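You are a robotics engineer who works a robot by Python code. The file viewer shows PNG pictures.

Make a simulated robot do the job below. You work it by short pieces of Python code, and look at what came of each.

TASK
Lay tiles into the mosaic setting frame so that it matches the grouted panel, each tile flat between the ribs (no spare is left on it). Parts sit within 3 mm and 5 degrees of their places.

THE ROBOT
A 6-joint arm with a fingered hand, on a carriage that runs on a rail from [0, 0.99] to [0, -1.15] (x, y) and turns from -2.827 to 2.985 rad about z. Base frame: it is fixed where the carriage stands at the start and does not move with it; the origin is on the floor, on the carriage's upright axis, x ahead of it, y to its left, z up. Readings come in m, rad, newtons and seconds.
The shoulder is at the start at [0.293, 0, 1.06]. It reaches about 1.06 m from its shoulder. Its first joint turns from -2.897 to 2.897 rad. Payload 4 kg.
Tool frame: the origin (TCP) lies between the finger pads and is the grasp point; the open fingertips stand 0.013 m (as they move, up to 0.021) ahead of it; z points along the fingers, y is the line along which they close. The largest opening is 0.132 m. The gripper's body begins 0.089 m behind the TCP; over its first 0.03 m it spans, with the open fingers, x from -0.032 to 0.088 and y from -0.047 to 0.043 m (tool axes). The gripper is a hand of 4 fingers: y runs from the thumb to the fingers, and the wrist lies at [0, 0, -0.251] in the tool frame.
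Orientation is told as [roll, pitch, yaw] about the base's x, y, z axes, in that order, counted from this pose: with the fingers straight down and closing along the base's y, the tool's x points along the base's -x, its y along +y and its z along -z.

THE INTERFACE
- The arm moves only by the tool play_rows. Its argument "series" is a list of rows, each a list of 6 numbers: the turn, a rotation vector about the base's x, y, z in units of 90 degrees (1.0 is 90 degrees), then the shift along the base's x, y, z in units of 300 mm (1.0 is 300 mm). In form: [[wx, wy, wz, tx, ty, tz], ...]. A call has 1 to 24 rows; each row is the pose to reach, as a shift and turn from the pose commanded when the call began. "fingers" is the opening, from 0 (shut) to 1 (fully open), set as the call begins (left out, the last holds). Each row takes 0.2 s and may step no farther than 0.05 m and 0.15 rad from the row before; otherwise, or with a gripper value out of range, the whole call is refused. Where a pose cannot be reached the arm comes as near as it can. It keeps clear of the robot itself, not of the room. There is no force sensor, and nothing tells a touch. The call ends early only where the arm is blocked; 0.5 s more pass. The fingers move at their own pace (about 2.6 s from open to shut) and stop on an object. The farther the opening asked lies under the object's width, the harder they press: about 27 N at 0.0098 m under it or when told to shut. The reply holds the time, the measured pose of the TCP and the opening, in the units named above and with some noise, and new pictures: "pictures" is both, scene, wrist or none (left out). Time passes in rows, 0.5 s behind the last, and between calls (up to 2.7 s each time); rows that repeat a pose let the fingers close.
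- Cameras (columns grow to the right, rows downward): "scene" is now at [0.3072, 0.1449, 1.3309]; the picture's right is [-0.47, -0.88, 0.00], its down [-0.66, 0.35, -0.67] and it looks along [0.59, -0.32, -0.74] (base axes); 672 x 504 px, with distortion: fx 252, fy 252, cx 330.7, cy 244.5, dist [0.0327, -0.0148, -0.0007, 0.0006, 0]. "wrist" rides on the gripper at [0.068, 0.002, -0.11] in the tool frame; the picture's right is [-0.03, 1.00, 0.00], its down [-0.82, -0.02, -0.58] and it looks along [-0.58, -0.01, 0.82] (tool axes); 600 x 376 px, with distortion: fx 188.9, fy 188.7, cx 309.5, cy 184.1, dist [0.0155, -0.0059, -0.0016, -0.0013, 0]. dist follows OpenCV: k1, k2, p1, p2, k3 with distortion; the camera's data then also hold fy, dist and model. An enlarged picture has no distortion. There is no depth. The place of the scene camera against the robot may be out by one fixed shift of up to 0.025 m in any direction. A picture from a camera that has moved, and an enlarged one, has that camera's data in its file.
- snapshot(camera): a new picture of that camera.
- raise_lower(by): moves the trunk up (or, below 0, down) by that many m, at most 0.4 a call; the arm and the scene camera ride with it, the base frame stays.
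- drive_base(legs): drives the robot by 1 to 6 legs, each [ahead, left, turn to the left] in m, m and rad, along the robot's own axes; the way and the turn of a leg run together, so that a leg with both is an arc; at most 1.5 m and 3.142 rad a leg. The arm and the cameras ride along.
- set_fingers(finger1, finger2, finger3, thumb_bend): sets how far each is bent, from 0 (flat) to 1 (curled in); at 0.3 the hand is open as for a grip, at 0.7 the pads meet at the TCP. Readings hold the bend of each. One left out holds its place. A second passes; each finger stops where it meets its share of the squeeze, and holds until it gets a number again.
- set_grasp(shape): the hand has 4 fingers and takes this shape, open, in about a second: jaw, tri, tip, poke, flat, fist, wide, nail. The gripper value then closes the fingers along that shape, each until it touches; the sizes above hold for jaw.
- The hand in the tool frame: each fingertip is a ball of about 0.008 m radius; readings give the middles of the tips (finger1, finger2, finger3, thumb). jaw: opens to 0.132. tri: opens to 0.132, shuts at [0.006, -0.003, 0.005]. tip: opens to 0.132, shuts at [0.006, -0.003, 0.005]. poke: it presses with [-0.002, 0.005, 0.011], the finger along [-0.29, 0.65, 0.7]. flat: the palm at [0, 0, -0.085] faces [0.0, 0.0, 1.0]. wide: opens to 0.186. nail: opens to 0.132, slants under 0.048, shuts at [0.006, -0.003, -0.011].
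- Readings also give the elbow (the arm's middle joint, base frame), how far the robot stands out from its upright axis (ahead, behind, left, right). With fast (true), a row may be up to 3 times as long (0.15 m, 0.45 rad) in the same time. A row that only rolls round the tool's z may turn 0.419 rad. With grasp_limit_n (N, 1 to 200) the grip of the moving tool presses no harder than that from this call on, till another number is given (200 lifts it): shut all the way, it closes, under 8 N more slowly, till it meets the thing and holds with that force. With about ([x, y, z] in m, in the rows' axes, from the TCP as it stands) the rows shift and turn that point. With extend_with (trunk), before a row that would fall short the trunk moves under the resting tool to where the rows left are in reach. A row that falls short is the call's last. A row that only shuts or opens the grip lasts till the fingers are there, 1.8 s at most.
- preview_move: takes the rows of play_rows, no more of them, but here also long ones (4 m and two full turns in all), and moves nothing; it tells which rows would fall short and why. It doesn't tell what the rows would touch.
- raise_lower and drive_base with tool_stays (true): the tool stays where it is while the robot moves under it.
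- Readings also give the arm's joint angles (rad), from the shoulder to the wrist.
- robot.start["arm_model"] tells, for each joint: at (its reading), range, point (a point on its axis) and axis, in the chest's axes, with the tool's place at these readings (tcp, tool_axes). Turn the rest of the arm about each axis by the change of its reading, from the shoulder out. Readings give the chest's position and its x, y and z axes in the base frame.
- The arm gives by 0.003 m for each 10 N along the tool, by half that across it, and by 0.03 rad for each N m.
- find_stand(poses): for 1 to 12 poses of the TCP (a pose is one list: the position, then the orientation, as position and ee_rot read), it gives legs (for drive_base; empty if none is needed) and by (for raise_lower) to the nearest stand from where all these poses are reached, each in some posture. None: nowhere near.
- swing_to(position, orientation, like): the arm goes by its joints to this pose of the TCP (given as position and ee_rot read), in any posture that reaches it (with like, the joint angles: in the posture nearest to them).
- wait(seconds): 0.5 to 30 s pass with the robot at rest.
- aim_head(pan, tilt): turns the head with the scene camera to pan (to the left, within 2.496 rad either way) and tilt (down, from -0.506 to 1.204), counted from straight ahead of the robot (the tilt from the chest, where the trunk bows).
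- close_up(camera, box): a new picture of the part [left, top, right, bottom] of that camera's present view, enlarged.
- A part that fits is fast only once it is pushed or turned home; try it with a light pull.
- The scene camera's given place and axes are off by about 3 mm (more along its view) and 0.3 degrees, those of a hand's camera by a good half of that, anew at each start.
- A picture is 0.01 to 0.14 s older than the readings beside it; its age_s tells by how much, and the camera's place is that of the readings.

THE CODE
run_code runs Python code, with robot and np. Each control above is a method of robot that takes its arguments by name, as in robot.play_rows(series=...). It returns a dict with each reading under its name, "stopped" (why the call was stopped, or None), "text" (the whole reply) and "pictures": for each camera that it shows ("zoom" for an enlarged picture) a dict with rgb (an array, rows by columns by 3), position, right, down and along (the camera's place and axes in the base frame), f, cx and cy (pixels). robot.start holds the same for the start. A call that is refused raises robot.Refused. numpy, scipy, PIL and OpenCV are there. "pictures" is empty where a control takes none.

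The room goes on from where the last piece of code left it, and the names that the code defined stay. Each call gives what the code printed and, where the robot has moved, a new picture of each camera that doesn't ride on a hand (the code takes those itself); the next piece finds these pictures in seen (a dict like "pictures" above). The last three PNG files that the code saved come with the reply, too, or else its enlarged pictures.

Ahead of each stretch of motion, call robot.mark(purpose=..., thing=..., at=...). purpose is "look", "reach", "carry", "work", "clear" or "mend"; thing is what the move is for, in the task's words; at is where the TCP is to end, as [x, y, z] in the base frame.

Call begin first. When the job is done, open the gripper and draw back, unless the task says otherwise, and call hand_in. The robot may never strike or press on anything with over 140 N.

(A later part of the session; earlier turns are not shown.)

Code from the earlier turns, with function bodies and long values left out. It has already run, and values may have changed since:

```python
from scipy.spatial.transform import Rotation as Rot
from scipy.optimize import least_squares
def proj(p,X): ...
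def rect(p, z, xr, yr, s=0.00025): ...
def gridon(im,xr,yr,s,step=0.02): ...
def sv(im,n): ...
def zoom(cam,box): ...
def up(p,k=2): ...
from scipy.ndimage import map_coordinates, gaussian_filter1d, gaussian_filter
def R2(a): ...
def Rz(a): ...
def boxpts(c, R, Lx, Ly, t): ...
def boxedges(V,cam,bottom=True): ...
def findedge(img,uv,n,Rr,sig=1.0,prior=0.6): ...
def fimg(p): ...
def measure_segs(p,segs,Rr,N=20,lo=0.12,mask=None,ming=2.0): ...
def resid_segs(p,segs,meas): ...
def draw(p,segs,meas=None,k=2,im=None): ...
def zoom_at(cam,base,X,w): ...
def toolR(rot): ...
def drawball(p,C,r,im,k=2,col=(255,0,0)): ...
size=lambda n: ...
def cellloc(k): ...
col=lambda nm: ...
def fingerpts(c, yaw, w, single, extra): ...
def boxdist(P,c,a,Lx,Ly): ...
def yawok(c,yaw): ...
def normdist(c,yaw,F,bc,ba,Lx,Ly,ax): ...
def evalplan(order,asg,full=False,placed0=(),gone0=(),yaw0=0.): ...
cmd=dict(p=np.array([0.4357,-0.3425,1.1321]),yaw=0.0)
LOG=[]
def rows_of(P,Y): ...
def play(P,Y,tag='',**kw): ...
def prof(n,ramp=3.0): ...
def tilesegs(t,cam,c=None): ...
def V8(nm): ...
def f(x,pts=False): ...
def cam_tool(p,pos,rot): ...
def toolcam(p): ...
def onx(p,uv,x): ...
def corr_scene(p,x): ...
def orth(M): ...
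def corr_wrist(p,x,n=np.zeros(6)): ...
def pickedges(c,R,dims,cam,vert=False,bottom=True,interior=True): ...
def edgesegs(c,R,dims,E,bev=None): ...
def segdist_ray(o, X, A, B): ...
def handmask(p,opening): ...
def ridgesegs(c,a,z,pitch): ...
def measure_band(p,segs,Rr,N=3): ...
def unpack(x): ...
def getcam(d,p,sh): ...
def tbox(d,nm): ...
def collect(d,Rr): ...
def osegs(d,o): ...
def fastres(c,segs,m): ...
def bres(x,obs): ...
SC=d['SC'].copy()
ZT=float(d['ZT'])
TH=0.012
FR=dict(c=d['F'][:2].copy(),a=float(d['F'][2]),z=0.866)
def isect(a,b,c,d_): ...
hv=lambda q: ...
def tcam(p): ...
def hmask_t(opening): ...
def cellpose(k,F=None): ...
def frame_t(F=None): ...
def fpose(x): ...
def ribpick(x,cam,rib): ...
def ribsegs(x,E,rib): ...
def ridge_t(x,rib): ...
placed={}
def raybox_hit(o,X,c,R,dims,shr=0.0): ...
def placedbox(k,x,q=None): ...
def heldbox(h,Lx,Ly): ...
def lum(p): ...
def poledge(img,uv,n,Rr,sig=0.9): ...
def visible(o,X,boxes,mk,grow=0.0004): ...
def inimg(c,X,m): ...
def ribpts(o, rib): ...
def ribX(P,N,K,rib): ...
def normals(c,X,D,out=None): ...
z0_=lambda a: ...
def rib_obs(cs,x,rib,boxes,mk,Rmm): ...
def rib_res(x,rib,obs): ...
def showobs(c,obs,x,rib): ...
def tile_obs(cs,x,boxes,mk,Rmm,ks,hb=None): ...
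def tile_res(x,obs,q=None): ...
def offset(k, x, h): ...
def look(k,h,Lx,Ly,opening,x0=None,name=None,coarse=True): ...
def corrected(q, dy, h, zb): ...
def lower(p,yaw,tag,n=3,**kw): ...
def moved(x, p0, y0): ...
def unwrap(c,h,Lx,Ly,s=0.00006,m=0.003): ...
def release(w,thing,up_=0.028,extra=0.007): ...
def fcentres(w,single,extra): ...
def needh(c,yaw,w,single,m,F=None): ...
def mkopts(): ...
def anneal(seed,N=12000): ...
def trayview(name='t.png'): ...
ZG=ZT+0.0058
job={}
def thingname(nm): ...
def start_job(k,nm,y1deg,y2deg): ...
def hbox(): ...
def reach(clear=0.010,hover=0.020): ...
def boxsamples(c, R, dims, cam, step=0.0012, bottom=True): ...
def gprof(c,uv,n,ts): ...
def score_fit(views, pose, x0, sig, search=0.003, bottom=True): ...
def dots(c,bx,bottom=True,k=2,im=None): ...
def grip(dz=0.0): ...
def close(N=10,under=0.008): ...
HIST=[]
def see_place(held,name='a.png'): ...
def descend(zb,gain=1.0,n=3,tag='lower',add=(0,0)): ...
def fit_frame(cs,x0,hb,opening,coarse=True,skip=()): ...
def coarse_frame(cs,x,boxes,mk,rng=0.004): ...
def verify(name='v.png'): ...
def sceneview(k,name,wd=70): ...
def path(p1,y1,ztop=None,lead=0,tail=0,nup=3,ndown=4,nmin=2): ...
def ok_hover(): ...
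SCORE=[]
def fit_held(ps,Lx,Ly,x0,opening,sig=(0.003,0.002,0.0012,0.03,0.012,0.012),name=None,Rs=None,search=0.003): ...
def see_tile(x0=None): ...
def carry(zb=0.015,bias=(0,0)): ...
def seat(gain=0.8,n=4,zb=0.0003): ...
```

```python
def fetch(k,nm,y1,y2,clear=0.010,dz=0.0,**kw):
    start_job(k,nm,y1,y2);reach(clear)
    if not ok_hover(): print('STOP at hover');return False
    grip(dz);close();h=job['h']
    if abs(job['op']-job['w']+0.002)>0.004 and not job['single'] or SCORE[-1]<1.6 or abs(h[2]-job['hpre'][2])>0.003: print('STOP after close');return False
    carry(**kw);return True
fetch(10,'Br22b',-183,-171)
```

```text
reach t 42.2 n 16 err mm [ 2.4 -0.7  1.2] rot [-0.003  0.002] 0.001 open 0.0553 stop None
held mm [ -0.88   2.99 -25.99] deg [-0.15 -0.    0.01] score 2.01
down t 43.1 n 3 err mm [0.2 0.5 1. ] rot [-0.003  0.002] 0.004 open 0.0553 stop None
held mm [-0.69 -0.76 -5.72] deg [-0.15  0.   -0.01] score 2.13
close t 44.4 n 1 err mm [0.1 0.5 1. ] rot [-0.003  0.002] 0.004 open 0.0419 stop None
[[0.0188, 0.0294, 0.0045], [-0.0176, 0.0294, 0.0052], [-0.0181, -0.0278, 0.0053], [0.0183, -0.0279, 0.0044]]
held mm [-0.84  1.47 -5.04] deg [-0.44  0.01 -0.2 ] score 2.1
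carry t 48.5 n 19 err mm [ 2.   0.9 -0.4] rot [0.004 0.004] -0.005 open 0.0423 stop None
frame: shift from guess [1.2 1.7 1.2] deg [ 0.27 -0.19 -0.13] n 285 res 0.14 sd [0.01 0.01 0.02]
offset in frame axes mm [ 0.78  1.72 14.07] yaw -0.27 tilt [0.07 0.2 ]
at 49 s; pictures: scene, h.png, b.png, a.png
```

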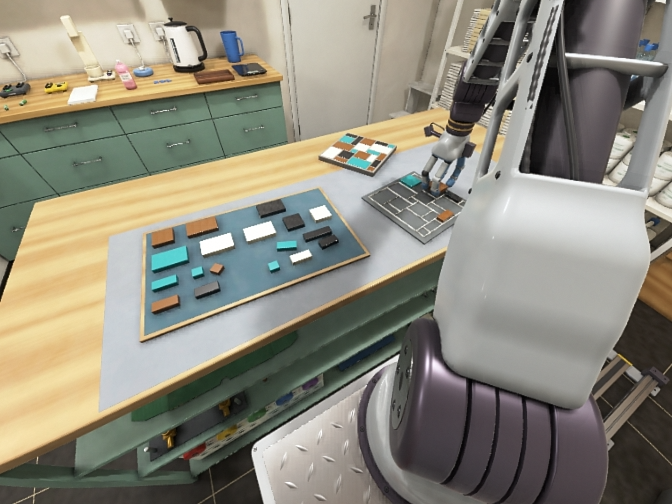

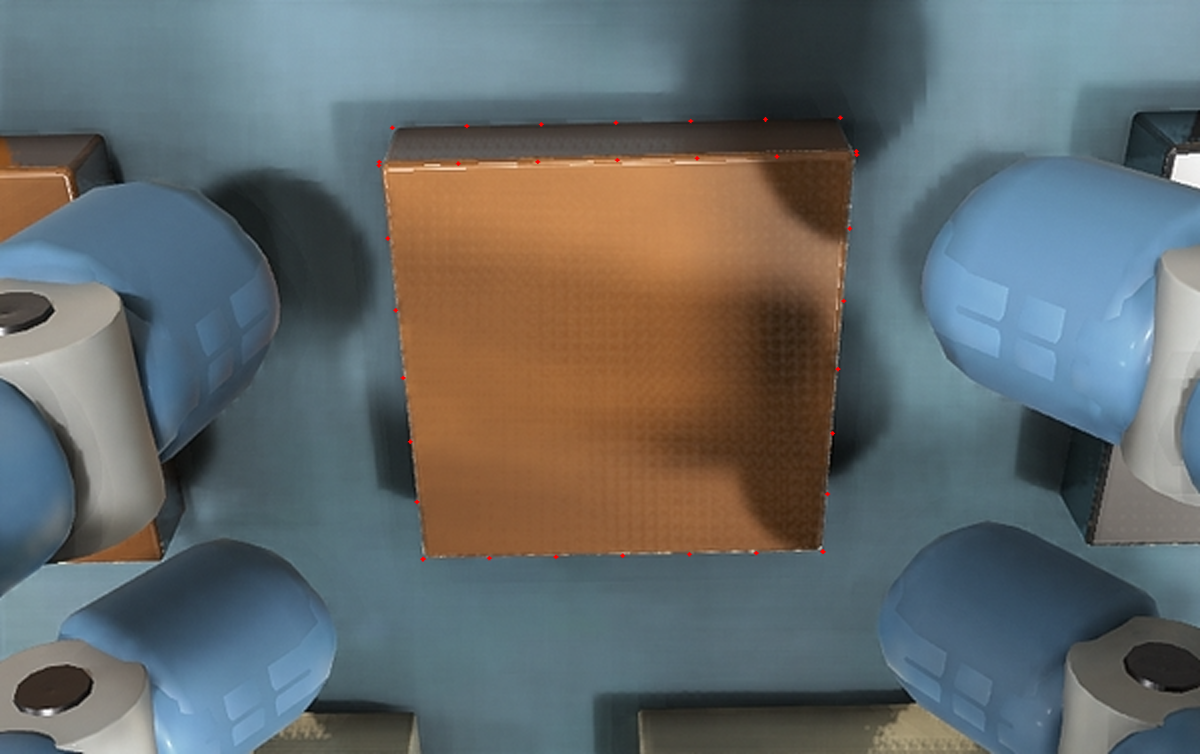

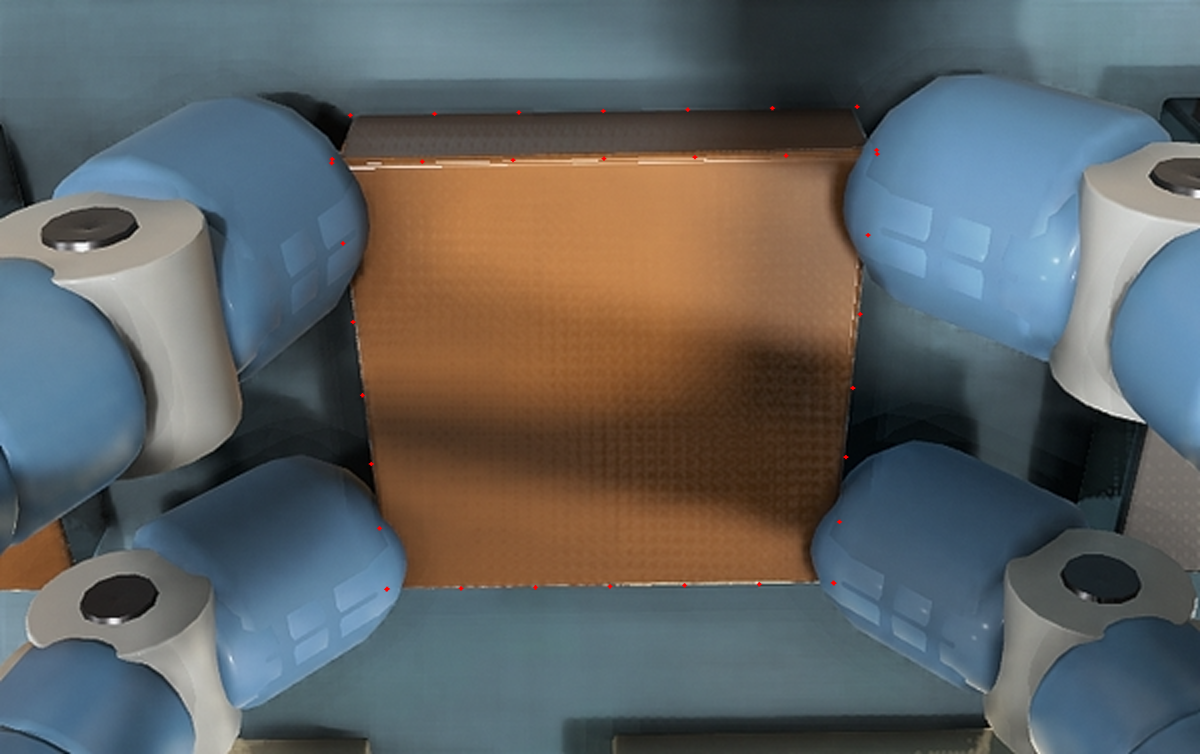

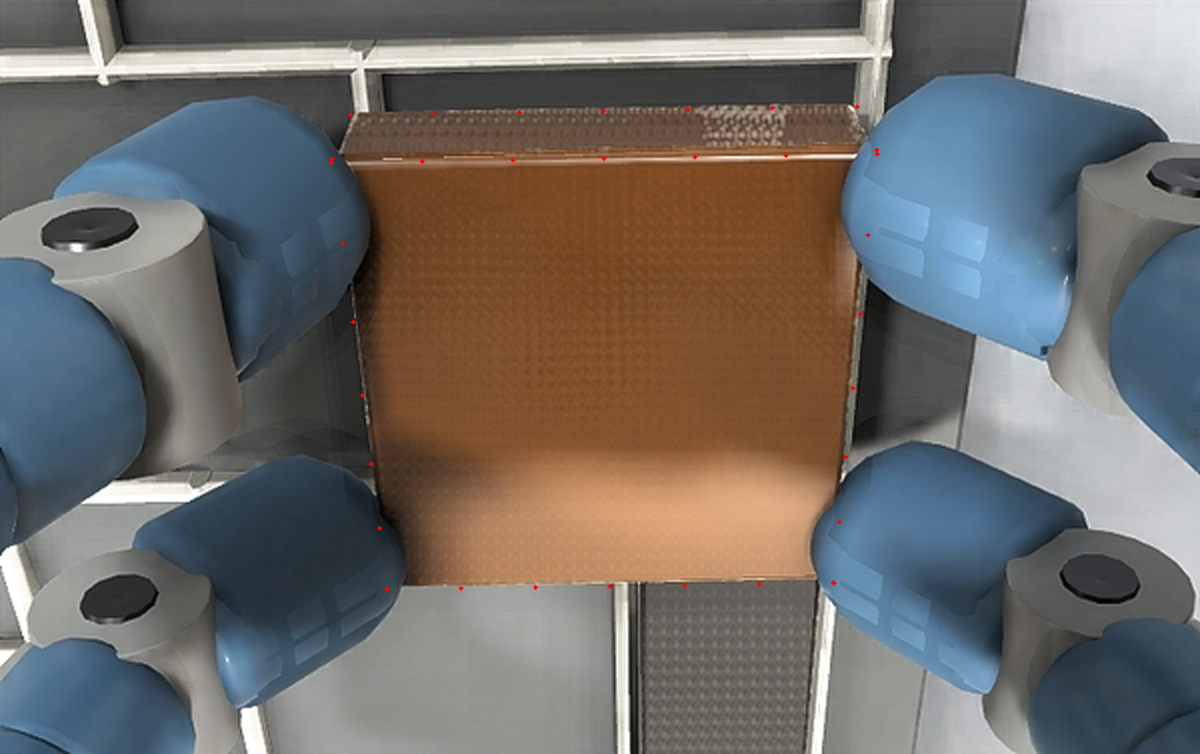

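```python
def refit_held(name='a.png'):
    hz=tcam(zoom('wrist',hbox()));h=job['h'].copy();mk=hmask_t(job['op']);Lx,Ly=job['l'],job['w']
    def pose(v): hh=h.copy();hh[[0,2,5]]=v;return heldbox(hh,Lx,Ly)
    vis=lambda X:mk(X,None)&(np.abs(X[:,1]-h[1])<Ly/2-0.0012)
    v,s=score_fit([(hz,vis)],pose,h[[0,2,5]],(0.0002,0.001,0.004) if not job['single'] else (0.0003,0.001,0.02),0.001)
    print('slip mm',((v-h[[0,2,5]])[:2]*1000).round(2),'pitch',np.degrees(v[2]).round(2),'score',round(s,2));h[[0,2,5]]=v;job['h']=h
    sv(dots(hz,heldbox(h,Lx,Ly)),name)
refit_held();job['off']=offset(job['k'],job['x'],job['h'])
AM=robot.start['arm_model'];CH=np.array([0.2921,-0.0002,1.0593]);JI=[0,1,3,4,5,6]
def FK(q):
    R=np.eye(3);t=np.zeros(3)
    for i,qi in zip(JI,q):
        Ri=Rot.from_rotvec(np.array(AM['axis'][i])*(qi-AM['at'][i])).as_matrix();pt=np.array(AM['point'][i]);t=t+R@(pt-Ri@pt);R=R@Ri
    return R@AM['tcp']+t+CH,R
def IK(p,R,q0):
    return least_squares(lambda q:np.r_[FK(q)[0]-p,0.3*Rot.from_matrix(FK(q)[1]@R.T).as_rotvec()],q0,xtol=1e-12,ftol=1e-12).x
def truepose(x):
    c0,R=fpose(x);Rt=Rz(FR['a'])@R.T;return np.r_[FR['c'],FR['z']]-Rt@c0,Rt
prev=None
for k,tag,p,yaw,x,ja in HIST:
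    q0=np.array(ja)[JI];qc=IK(p,Rz(yaw),q0);pt,Rt=truepose(x);qt=IK(pt,Rt,qc)
    print(k,tag.ljust(5),'pos err',((pt-p)*1000).round(2),'q err mrad',((qt-qc)*1000).round(1),'read',((q0-qc)*1000).round(0),'dq',((qc-prev)*1000).round(0) if tag!='carry' else '');prev=qc
```

```text
slip mm [-0.13 -0.16] pitch -0.17 score 2.13
offset in frame axes mm [ 0.92  1.72 13.91] yaw -0.27 tilt [0.04 0.2 ]
20 carry pos err [-0.62  0.03 -3.69] q err mrad [ 0.3  6.9  0.9 -1.9 -4.8  1.1] read [-2.  5.  2. -7. -6.  5.] dq 
20 carry pos err [-0.56  0.04 -3.64] q err mrad [-0.7  7.4 -0.1 -4.9 -3.   4.7] read [-2.  5.  2. -7. -6.  5.] dq 
20 lower pos err [ 0.08 -0.36 -0.59] q err mrad [-1.4  2.9 -3.2 -5.5  3.4  6.1] read [-3.  1. -2. -7.  1.  7.] dq [ -1.  13.   2.  -0. -15.   1.]
20 seat  pos err [ 0.03  0.45 -0.75] q err mrad [-2.4  2.1 -1.2 -5.7  2.3  8.2] read [-4. -1. -1. -7.  3.  9.] dq [  0.  12.   6.  -0. -18.  -1.]
20 up    pos err [-0.2  -0.1  -0.59] q err mrad [-1.3  2.  -1.4 -5.3  1.9  5.9] read [-3. -1. -1. -7.  3.  5.] dq [  0. -48. -16.   0.  64.  -0.]
16 carry pos err [ 0.41  0.36 -0.72] q err mrad [-0.9  2.8 -3.   0.1  4.  -0.8] read [-0.  4. -8. -2.  7. -2.] dq 
16 seat  pos err [-0.52  0.61 -0.59] q err mrad [ 0.2  1.   0.1  0.5  2.3 -3.8] read [ 1.  2. -4. -2.  6. -4.] dq [  1.  20.   7.  -0. -27.   1.]
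16 up    pos err [-0.1  -0.28 -0.62] q err mrad [ 0.4  2.2 -2.2 -0.2  2.3 -3.2] read [ 1.  3. -7. -2.  7. -6.] dq [  0. -40. -16.   0.  55.   0.]
10 carry pos err [ 0.5   1.89 -0.94] q err mrad [-2.8 -2.6  8.1 -0.1 -9.5  7.5] read [-3. -1.  4. -2. -7.  6.] dq
at 49 s; pictures: a.png
```

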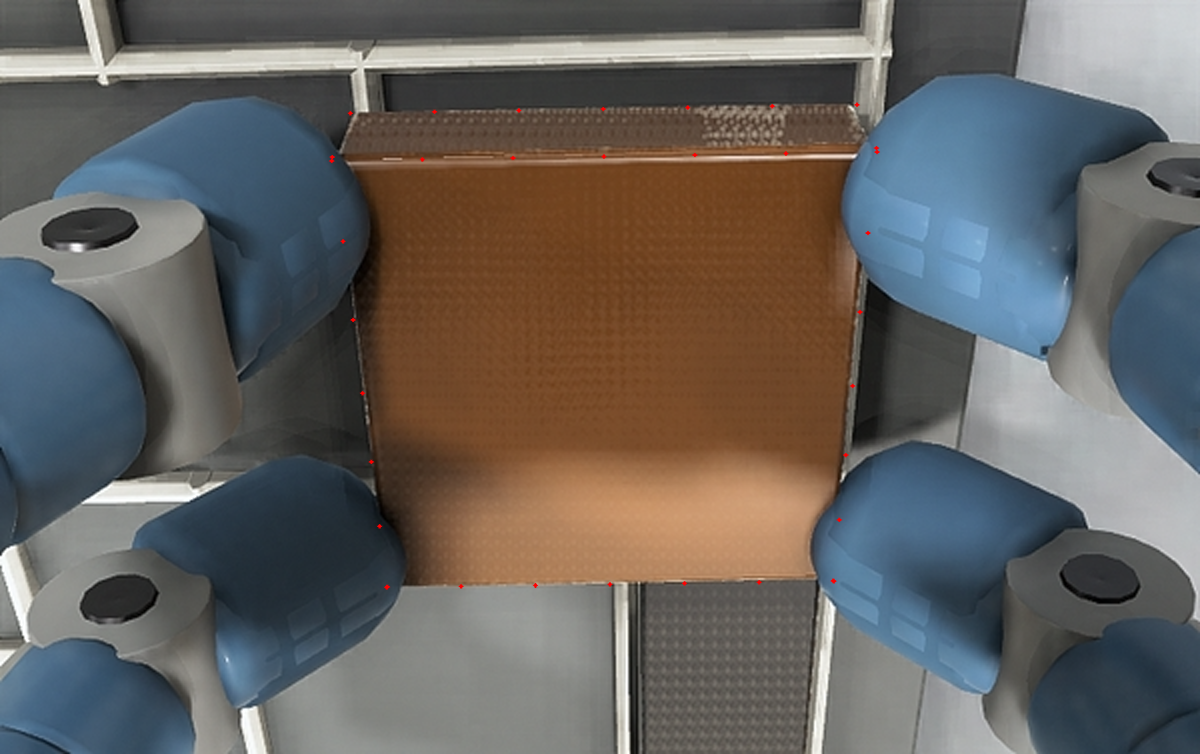

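```python
descend(0.0055,0.55);see_place(False)
if abs(job['off'][0][:2]).max()<0.0014: seat(0.6,n=2)
```

```text
step mm [-0.35 -1.02 -8.41] 0.15
lower t 49.6 n 3 err mm [0.1 0.6 0.7] rot [0.001 0.   ] 0.003 open 0.041 stop None
frame: shift from guess [-2.4 -0.1 -0.5] deg [-0.37  0.03  0.02] n 275 res 0.14 sd [0.01 0.01 0.02]
offset in frame axes mm [-1.49  0.66  6.  ] yaw 0.25 tilt [0.06 0.17]
at 50 s; pictures: scene, a.png
```

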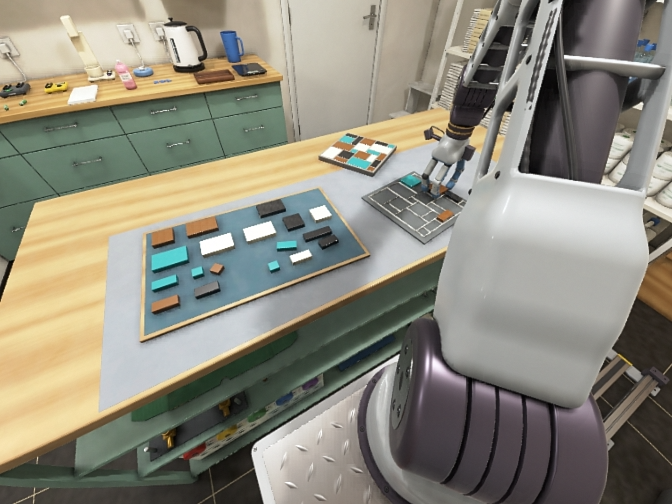

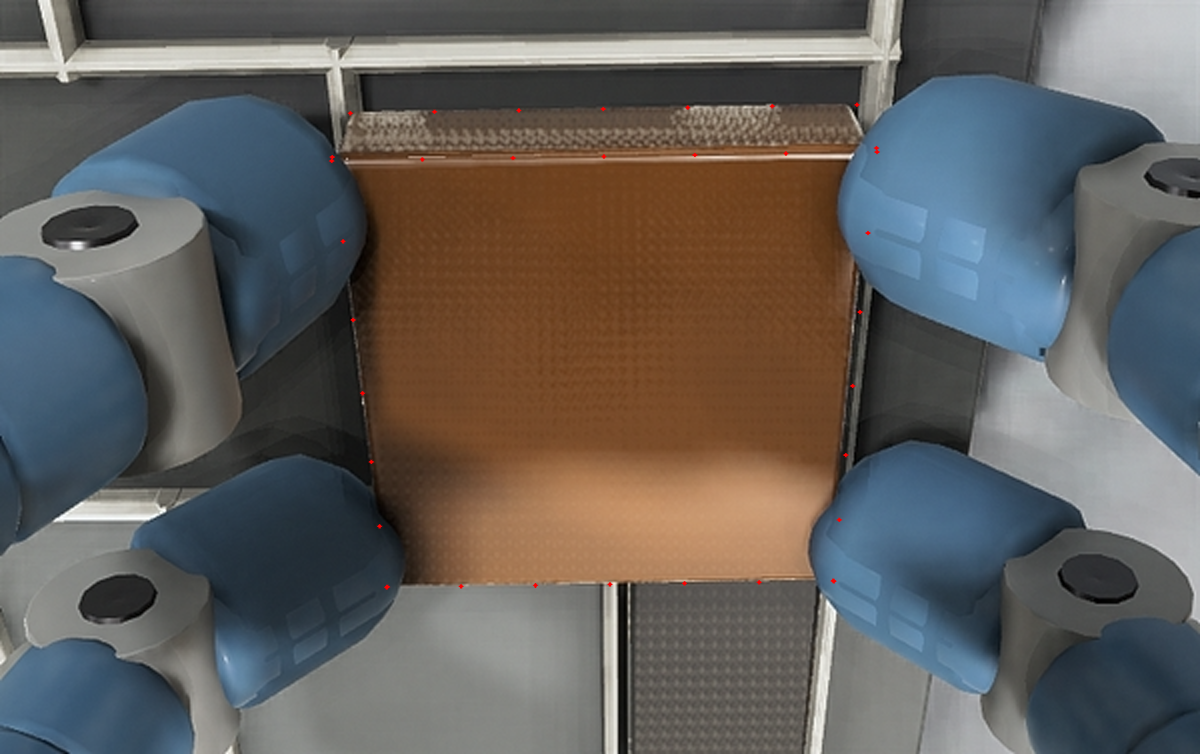

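```python
def refit_held(name='a.png',y=True):
    hz=tcam(zoom('wrist',hbox()));h=job['h'].copy();mk=hmask_t(job['op']);Lx,Ly=job['l'],job['w']
    def pose(v): hh=h.copy();hh[[0,2,5]]=v;return heldbox(hh,Lx,Ly)
    vis=lambda X:mk(X,None)&(np.abs(X[:,1]-h[1])<Ly/2-0.0012)
    v,s=score_fit([(hz,vis)],pose,h[[0,2,5]],(0.0002,0.001,0.004) if not job['single'] else (0.0003,0.001,0.02),0.001)
    dy=finger_shift(job['z1'],hz)-job.get('fy',0);job['fy']=job.get('fy',0)+dy
    print('slip mm',((v-h[[0,2,5]])[:2]*1000).round(2),'side',round(dy*1000,2),'pitch',np.degrees(v[2]).round(2),'score',round(s,2));h[[0,2,5]]=v;h[1]+=dy;job['h']=h
    sv(dots(hz,heldbox(h,Lx,Ly)),name)
def finger_shift(p0,p1):
    # sideways shift of the gripping pads between two pictures, from their blue outline
    c=tcam(p0);out=[]
    for sx in((-0.019,) if job['single'] else(-0.019,0.017)):
        for sy in(-1,1):
            X=np.array([[sx+d,job['h'][1]+sy*(job['w']/2-0.002),-0.004] for d in np.linspace(-0.003,0.003,7)]);uv=proj(c,X);ts=np.arange(-16,16.01,0.25);e=[]
            for p in(p0,p1):
                im=fimg(p);bl=(im[...,2]-im[...,0])/(im.sum(2)+30)-0.8*np.abs((im[...,1]-(im[...,0]+im[...,2])/2))/(im.sum(2)+30)*3
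                pr=map_coordinates(bl,[np.repeat(uv[:,1:],len(ts),1),uv[:,:1]+ts],order=1);g=gaussian_filter1d(pr,3,axis=1,order=1)*sy;e.append(ts[g.argmax(1)])
            out.append(np.median(e[1]-e[0])*np.linalg.norm(X[3]-c['position'])/c['f'])
    out=np.array(out);print('pads',(out*1000).round(2));return float(np.median(out)) if np.abs(out).max()<0.0012 else 0.0
refit_held();job['off']=offset(job['k'],job['x'],job['h'])
seat(0.75,n=3)
```

```text
pads [-0.04 -0.53 -0.15 -0.05]
slip mm [-0.06  0.09] side -0.1 pitch -0.14 score 2.18
offset in frame axes mm [-1.43  0.76  6.08] yaw 0.25 tilt [0.03 0.17]
step mm [ 1.15 -0.39 -5.78] -0.19
seat t 50.5 n 3 err mm [ 1.2  1.3 -0.2] rot [0.001 0.001] -0.002 open 0.041 stop None
frame: shift from guess [ 1.7 -0.1 -0.3] deg [0.32 0.05 0.05] n 237 res 0.12 sd [0.01 0.01 0.02]
offset in frame axes mm [0.99 0.05 0.52] yaw -0.25 tilt [0.08 0.13]
release t 52.6 n 4 err mm [ 1.4 -1.   0.5] rot [0.003 0.002] -0.002 open 0.053 stop None
frame: shift from guess [-0.4 -1.9  0.9] deg [ 0.03 -0.08 -0.09] n 346 res 0.12 sd [0.01 0.01 0.02]
cell 10 tile at mm [0.5 0.6] deg 0.88 score 2.03
at 53 s; pictures: scene, a.png, v.png, s.png
```

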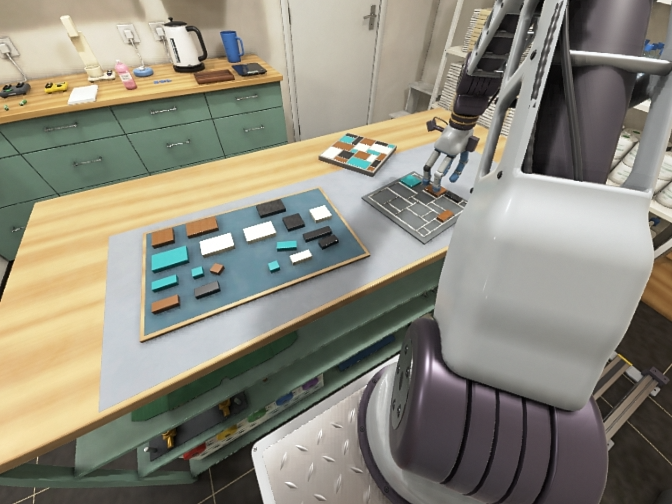

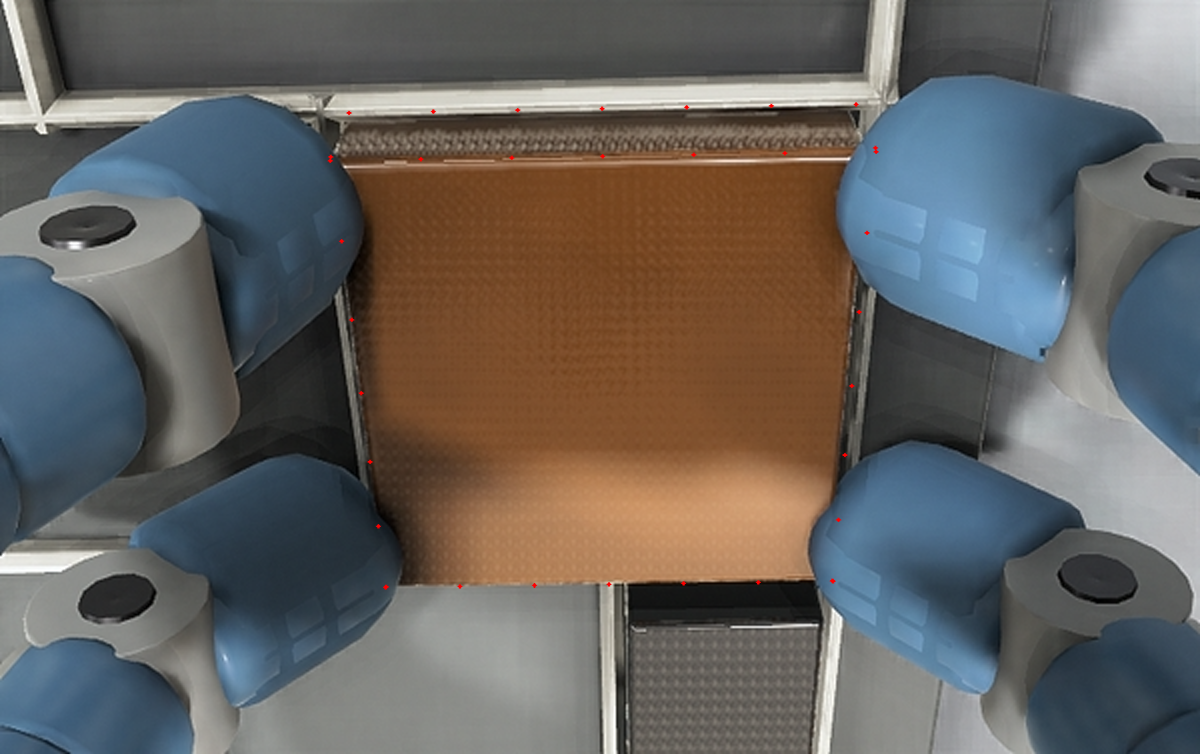

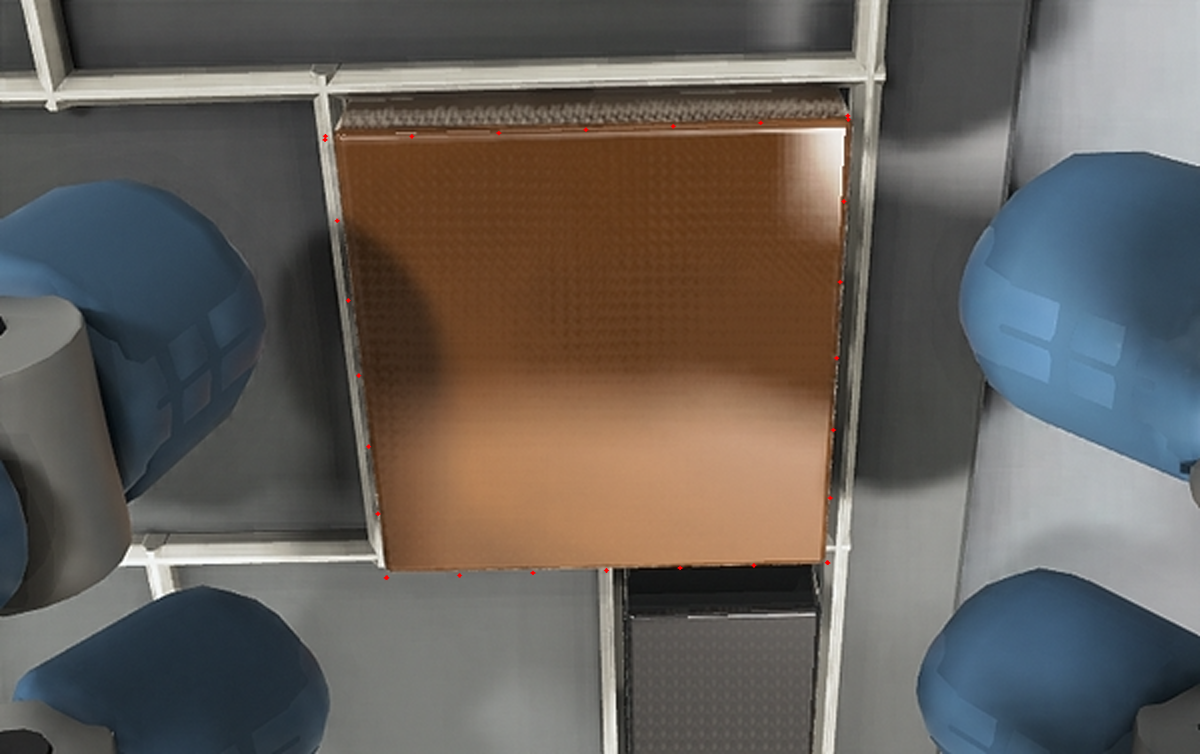

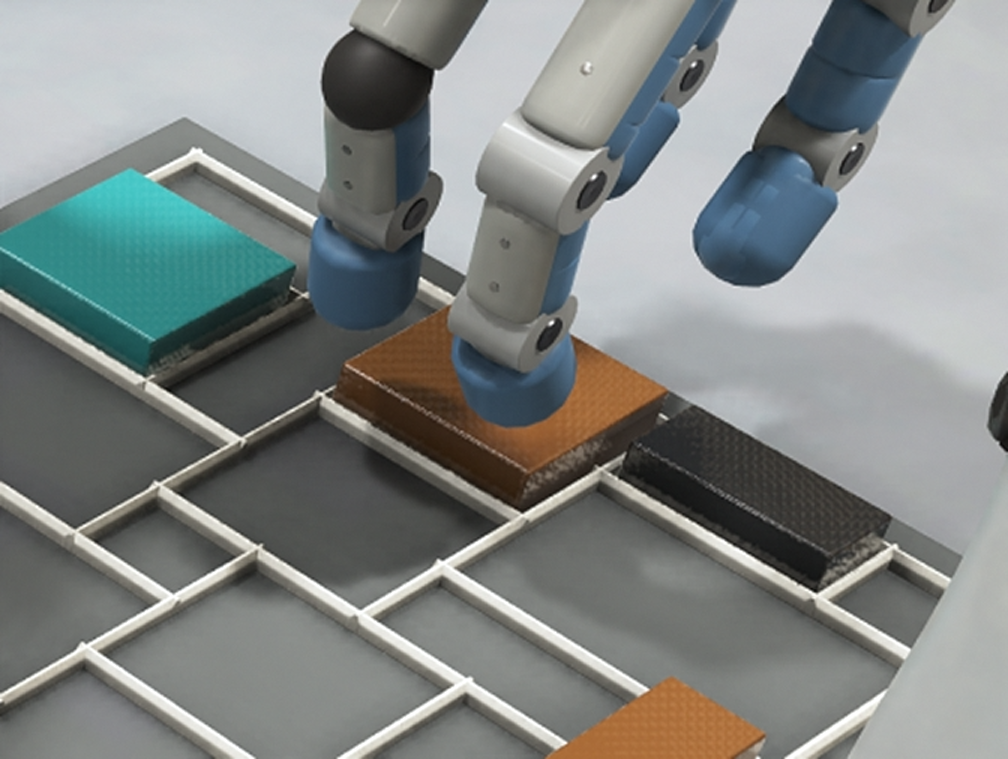

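```python
placed[10]=np.array([0.0006,0.0003,0.002])
def table(n0=0):
    prev=None
    for k,tag,p,yaw,x,ja in HIST[n0:]:
        q0=np.array(ja)[JI];qc=IK(p,Rz(yaw),q0);pt,Rt=truepose(x);qt=IK(pt,Rt,qc);a=np.arctan2(p[1],p[0]-0.292);Rr=Rz(-a)
        s=''
        if tag!='carry' and prev: s='dcmd rtz %s derr rtz %s dq %s dqerr %s'%((Rr@(p-prev[0])*1000).round(1),(Rr@(pt-p-prev[1])*1000).round(1),((qc-prev[2])*1000).round(1),((qt-qc-prev[3])*1000).round(1))
        print(k,tag.ljust(5),'err rtz',(Rr@(pt-p)*1000).round(1),s);prev=(p,pt-p,qc,qt-qc)
np.set_printoptions(suppress=True,linewidth=200);table()
print()
for tag,p,yaw,rr in LOG:
    q0=np.array(rr['joint angles'])[JI];qc=IK(p,Rz(yaw),q0);a=np.arctan2(p[1],p[0]-0.292);pf,Rf=FK(q0)
    print(tag.ljust(7),q0,'FK-cmd rtz',(Rz(-a)@(pf-p)*1000).round(1),'read-cmd',(Rz(-a)@(rr['position']-p)*1000).round(1),((q0-qc)*1000).round(0))
```

```text
20 carry err rtz [-0.4 -0.4 -3.7] 
20 carry err rtz [-0.4 -0.4 -3.6] 
20 lower err rtz [ 0.3 -0.2 -0.6] dcmd rtz [ 0.4  0.4 -6.9] derr rtz [0.7 0.2 3.1] dq [ -0.9  12.6   2.4  -0.  -15.    0.8] dqerr [-0.6 -4.5 -3.1 -0.6  6.5  1.4]
20 seat  err rtz [-0.3  0.3 -0.8] dcmd rtz [-0.6 -0.2 -7.4] derr rtz [-0.7  0.5 -0.2] dq [  0.4  11.9   5.6  -0.  -17.5  -0.6] dqerr [-1.  -0.7  2.  -0.2 -1.2  2.1]
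20 up    err rtz [-0.1 -0.2 -0.6] dcmd rtz [ 0.  0. 28.] derr rtz [ 0.3 -0.5  0.2] dq [  0.  -48.  -16.1   0.   64.   -0. ] dqerr [ 1.1 -0.2 -0.2  0.4 -0.4 -2.2]
16 carry err rtz [-0.   0.5 -0.7] 
16 seat  err rtz [-0.8 -0.  -0.6] dcmd rtz [  0.1  -0.4 -14. ] derr rtz [-0.8 -0.6  0.1] dq [  0.7  20.3   6.9  -0.  -27.2   0.5] dqerr [ 1.1 -1.8  3.1  0.4 -1.7 -3. ]
16 up    err rtz [ 0.2 -0.3 -0.6] dcmd rtz [ 0.  0. 28.] derr rtz [ 0.9 -0.2 -0. ] dq [  0.  -39.7 -15.6   0.   55.3   0. ] dqerr [ 0.2  1.3 -2.3 -0.7 -0.1  0.5]
10 carry err rtz [-1.   1.7 -0.9] 
10 lower err rtz [-2.   0.  -0.4] dcmd rtz [ 0.5 -1.  -8.4] derr rtz [-1.  -1.6  0.5] dq [  1.6  12.6   2.7  -0.  -15.3  -4.2] dqerr [ 2.7 -2.2  2.9  0.  -0.1 -9.3]
10 seat  err rtz [-1.1  1.1 -0.2] dcmd rtz [ 1.1  0.6 -5.8] derr rtz [0.9 1.  0.2] dq [-0.9 10.2 -1.2  0.  -9.   4.2] dqerr [-1.9  2.  -4.6 -0.4  3.8  7.7]
10 up    err rtz [ 0.1 -0.4 -1.1] dcmd rtz [ 0.  0. 28.] derr rtz [ 1.2 -1.5 -0.8] dq [  0.  -38.2 -15.8   0.   54.    0. ] dqerr [ 2.7  2.2 -1.8  0.6 -2.5 -2.5]

hover   [ 0.105  0.616  1.674 -0.002  0.852 -1.62 ] FK-cmd rtz [-1.8 -0.8  0.4] read-cmd [-0.8 -0.6  0.8] [ 1. -4.  6. -2. -2.  2.]
down    [ 0.171  0.621  1.766  0.     0.754 -1.648] FK-cmd rtz [ 0.8 -0.9 -0.4] read-cmd [ 1.8 -1.1 -0.3] [ 2.  2. -2.  0. -1. -3.]
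close   [ 0.171  0.621  1.766  0.     0.754 -1.646] FK-cmd rtz [ 0.8 -0.9 -0.4] read-cmd [ 1.7 -1.1 -0.4] [ 2.  2. -2.  0. -1. -1.]
carry   [ 0.682  0.731  1.504  0.003  0.902 -2.405] FK-cmd rtz [1.6 0.6 0.7] read-cmd [1.4 1.7 0.5] [ 0.  0. -2.  3. -2.  2.]
lower   [ 0.684  0.737  1.524  0.003  0.88  -2.416] FK-cmd rtz [-0.4  0.7 -0. ] read-cmd [1.3 1.1 0.7] [-0. -1.  2.  3. -2. -3.]
seat    [ 0.684  0.742  1.525  0.002  0.873 -2.414] FK-cmd rtz [-0.6  0.3  0.8] read-cmd [-1.1  0.4  2.3] [ 0. -3.  3.  2. -2. -4.]
release [ 0.684  0.707  1.51   0.003  0.922 -2.416] FK-cmd rtz [-0.4  0.5 -0.3] read-cmd [0.6 1.  0.7] [ 0. -2.  4.  3. -5. -6.]
reach   [-0.372  0.312  2.253 -0.003  0.581  0.424] FK-cmd rtz [1.1 1.2 0.5] read-cmd [1.4 1.9 1.1] [-4.  3. -6. -3.  8.  7.]
down    [-0.368  0.353  2.269  0.     0.524  0.415] FK-cmd rtz [-0.5  0.9  0.6] read-cmd [-0.1  0.2  1.2] [-2. -0. -2. -0.  7. -2.]
close   [-0.367  0.353  2.269  0.     0.524  0.415] FK-cmd rtz [-0.5  0.5  0.6] read-cmd [0.  0.2 0.8] [-1. -0. -2. -0.  7. -2.]
carry   [ 0.862  0.478  1.997 -0.007  0.668 -1.018] FK-cmd rtz [-0.5 -0.2 -3. ] read-cmd [-0.3  1.  -3.7] [-2.  5.  2. -7. -6.  5.]
lower   [ 0.86   0.487  1.995 -0.007  0.66  -1.016] FK-cmd rtz [ 0.6  0.4 -0.1] read-cmd [ 1.3  1.  -0.7] [-3.  1. -2. -7.  1.  7.]
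seat    [ 0.859  0.497  2.002 -0.007  0.644 -1.014] FK-cmd rtz [-0.2  1.   0.5] read-cmd [ 0.5  1.5 -0.9] [-4. -1. -1. -7.  3.  9.]
release [ 0.86   0.449  1.986 -0.007  0.709 -1.018] FK-cmd rtz [-0.5  0.5  0.5] read-cmd [0.6 0.6 1.9] [-3. -1. -1. -7.  3.  5.]
reach   [-0.262  0.379  2.138  0.003  0.627  0.307] FK-cmd rtz [ 1.1 -1.1  0.1] read-cmd [ 1.7 -1.7  0.1] [ 3.  3. -5.  3.  5. -5.]
down    [-0.265  0.417  2.15   0.003  0.574  0.309] FK-cmd rtz [ 2.3 -1.   0.5] read-cmd [ 2.4 -0.2 -0.2] [  3.   2.  -6.   3.   3. -12.]
close   [-0.265  0.417  2.15   0.005  0.574  0.309] FK-cmd rtz [ 2.3 -0.8  0.5] read-cmd [ 2.6 -0.4 -0.2] [  3.   2.  -6.   5.   3. -12.]
carry   [ 0.885  0.641  1.677 -0.002  0.827  0.522] FK-cmd rtz [ 1.2 -0.2  0.2] read-cmd [ 2.6  0.8 -0.5] [-0.  4. -8. -2.  7. -2.]
seat    [ 0.887  0.66   1.688 -0.002  0.799  0.52 ] FK-cmd rtz [-0.3 -1.  -0.3] read-cmd [ 2.4 -0.3 -0.2] [ 1.  2. -4. -2.  6. -4.]
release [ 0.887  0.621  1.669 -0.002  0.855  0.518] FK-cmd rtz [ 1.  -1.   0.4] read-cmd [2.7 0.6 0.7] [ 1.  3. -7. -2.  7. -6.]
reach   [-0.194  0.618  1.693  0.002  0.829  1.812] FK-cmd rtz [-0.1  1.1  1. ] read-cmd [ 2.2 -1.1  1.2] [-1. -2.  1.  2. -1. -2.]
down    [-0.187  0.646  1.707  0.002  0.785  1.805] FK-cmd rtz [ 0.3 -0.7  0.7] read-cmd [0.3 0.5 1. ] [ 2. -2.  2.  2. -3. -8.]
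close   [-0.187  0.646  1.707  0.002  0.785  1.805] FK-cmd rtz [ 0.3 -0.7  0.7] read-cmd [0.2 0.5 1. ] [ 2. -2.  2.  2. -3. -8.]
carry   [ 0.801  0.667  1.628 -0.002  0.843  0.607] FK-cmd rtz [-0.   1.3 -0.8] read-cmd [ 0.7  2.  -0.4] [-3. -1.  4. -2. -7.  6.]
lower   [ 0.806  0.675  1.634 -0.002  0.829  0.593] FK-cmd rtz [-1.1 -0.8  1. ] read-cmd [-0.4  0.5  0.7] [ 1. -5.  7. -2. -6. -4.]
seat    [ 0.803  0.689  1.627 -0.002  0.824  0.606] FK-cmd rtz [-0.   0.5  0.5] read-cmd [-0.1  1.7 -0.2] [-1. -2.  2. -2. -2.  5.]
release [ 0.806  0.653  1.609 -0.002  0.876  0.604] FK-cmd rtz [ 1.1 -1.4 -0.2] read-cmd [1.7 0.3 0.5] [ 2.  1. -1. -2. -4.  3.]
at 53 s; pictures: none, as the robot has not moved
```

```python
def grip(dz=0.0,gain=0.5):
    h=job['h'].copy();e=h[:2]-job['g'];g=gain if np.abs(e).max()<0.003 else 1.0
    yaw=cmd['yaw']+h[3]*(g if abs(h[3])<0.015 else 1);p=cmd['p'].copy();p[:2]+=R2(cmd['yaw'])@(job['g']+g*e)-R2(yaw)@job['g'];p[2]=ZG+dz
    r=lower(p,yaw,'down',n=3);job['z0']=zoom('wrist',hbox())
    job['hpre']=fit_held([job['z0']],job['l'],job['w'],np.r_[job['g'],ZT-ZG-dz,0,0,0],job['open'],sig=(0.004,0.004,0.0012,0.05,0.002,0.002))
    return r
def close(N=10,under=0.008):
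    r=play([cmd['p']],[cmd['yaw']],'close',fingers=(job['w']-under)/0.132,grasp_limit_n=N);print(r['fingertips'])
    job['op']=job['w']-0.0035;job['opr']=r['opening'];job['z1']=zoom('wrist',hbox());job['fy']=0
    job['h']=fit_held([job['z1']],job['l'],job['w'],job['hpre']+[0,0,0.0007,0,0,0],job['op'],sig=(0.001,0.002,0.0006,0.03,0.012,0.012 if not job['single'] else 0.03),name='b.png');return r
start_job(17,'T11b',-183,-171);r=reach()
if ok_hover(): r=grip(-0.001);r=close()
base=corr_scene(robot.snapshot(camera='scene')['pictures']['scene'],SC);sv(up(zoom_at('scene',base,cmd['p'],70),1.5),'s.png')
```

```text
reach t 56.0 n 15 err mm [-0.4 -1.2  0.6] rot [-0.001 -0.002] 0.008 open 0.0295 stop None
held mm [-20.24   0.85 -25.96] deg [-0.1 -0.   0. ] score 2.04
down t 56.9 n 3 err mm [-0.3  2.6 -0.1] rot [-0.001 -0.002] 0.008 open 0.0295 stop None
held mm [-19.6    2.05  -4.94] deg [-0.31 -0.    0.  ] score 2.03
close t 58.2 n 1 err mm [-0.4  2.5  0.2] rot [-0.003 -0.002] 0.008 open 0.0158 stop None
[[0.0177, 0.0165, 0.0055], [-0.0176, 0.006, 0.0007], [-0.0177, -0.0077, 0.0016], [0.0174, -0.0141, 0.0051]]
held mm [-19.2    2.21  -4.03] deg [ 0.1  -0.06 -0.02] score 2.09
at 58 s; pictures: scene, h.png, b.png, s.png
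```

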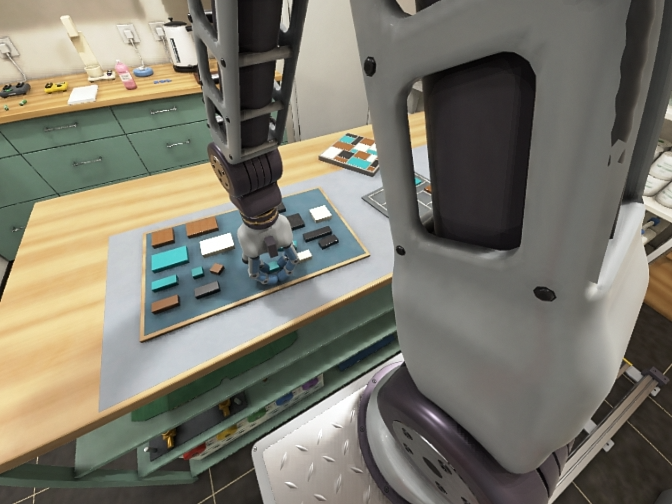

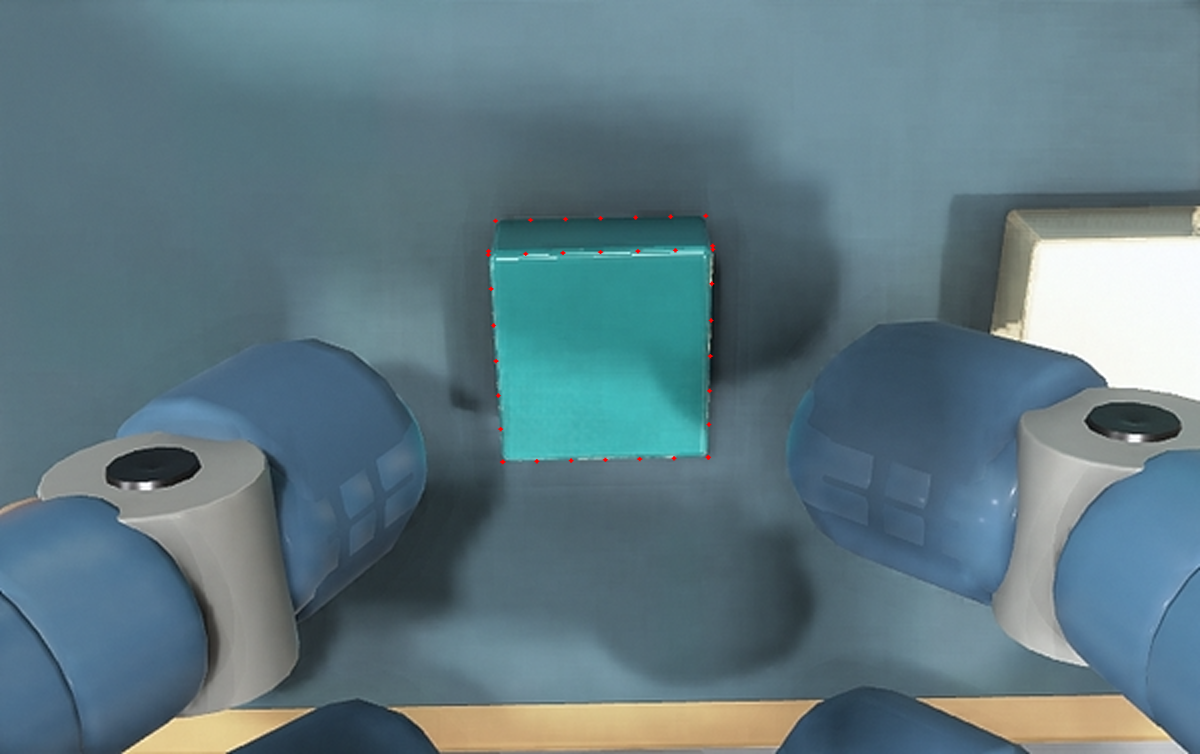

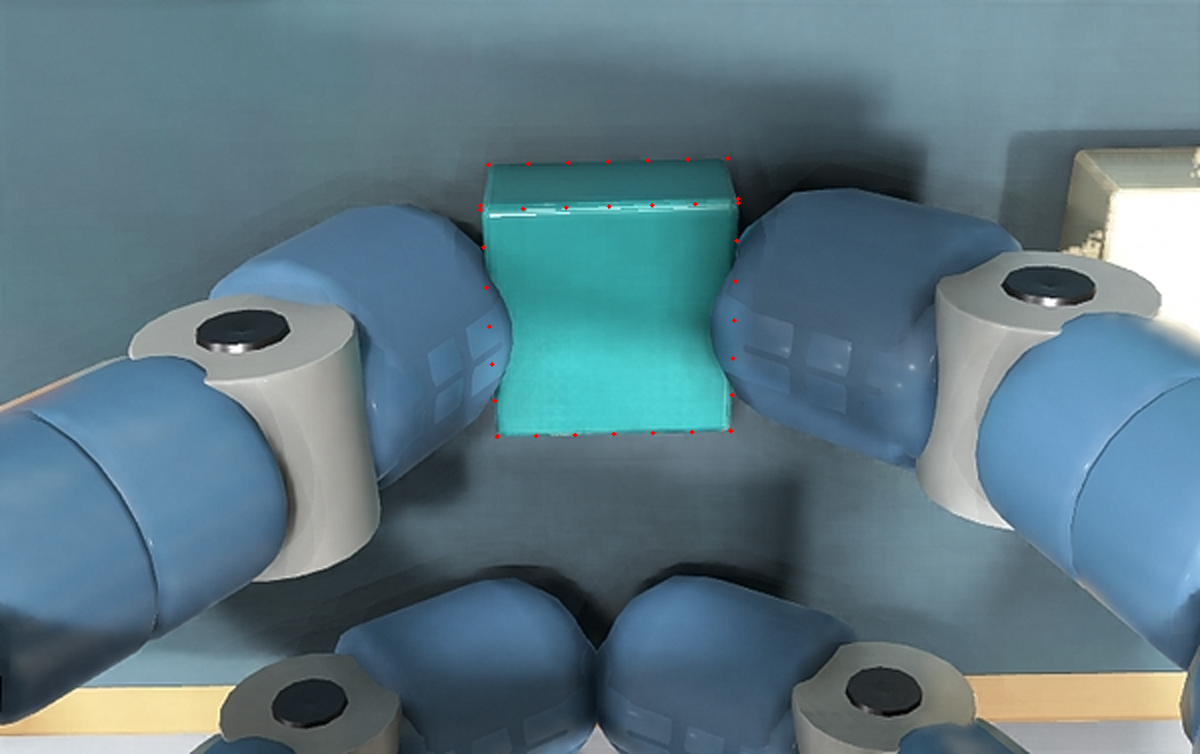

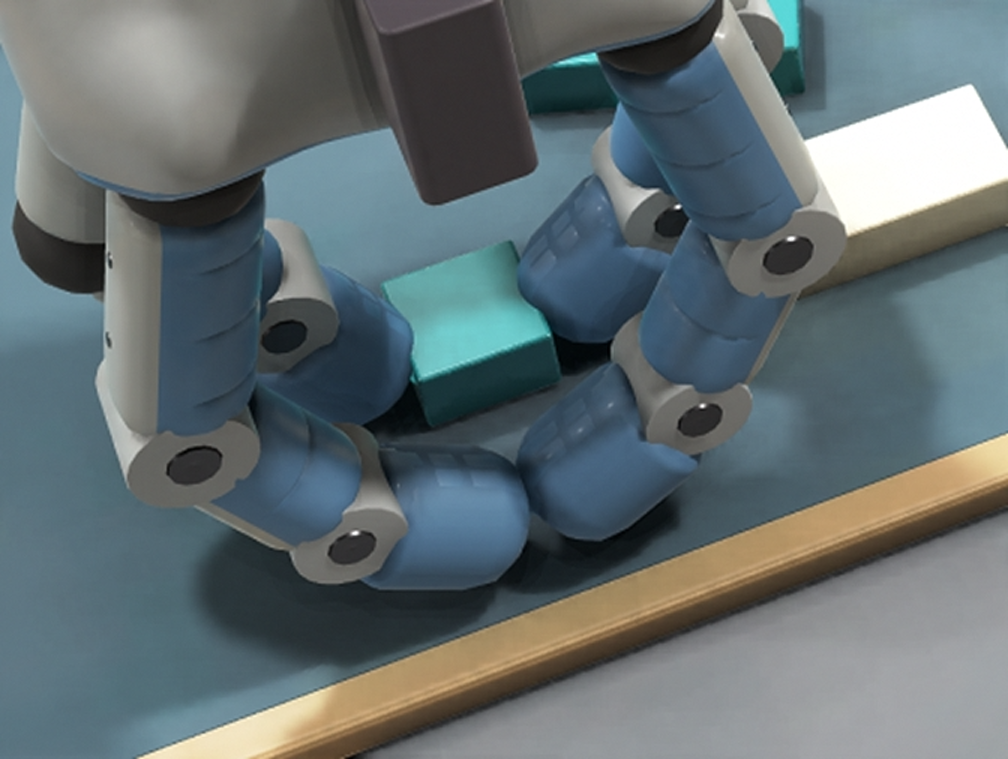

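```python
def radial(k): c=cellpose(k)[0]-[0.292,0];return c/np.linalg.norm(c)
r=carry(bias=0.0005*radial(17));refit_held();job['off']=offset(job['k'],job['x'],job['h'])
```

```text
carry t 62.3 n 18 err mm [ 0.6 -0.2 -0.4] rot [ 0.001 -0.001] -0.001 open 0.0153 stop None
frame: shift from guess [0.6 0.1 1.2] deg [ 0.11  0.01 -0.05] n 193 res 0.17 sd [0.01 0.02 0.06]
offset in frame axes mm [ 0.64 -0.18 13.72] yaw -0.11 tilt [-0.03 -0.06]
pads [-0.44 -0.31]
slip mm [-0.19  0.13] side -0.37 pitch 0.72 score 2.24
offset in frame axes mm [ 0.99  0.2  13.85] yaw -0.11 tilt [-0.78 -0.06]
at 62 s; pictures: scene, a.png
```

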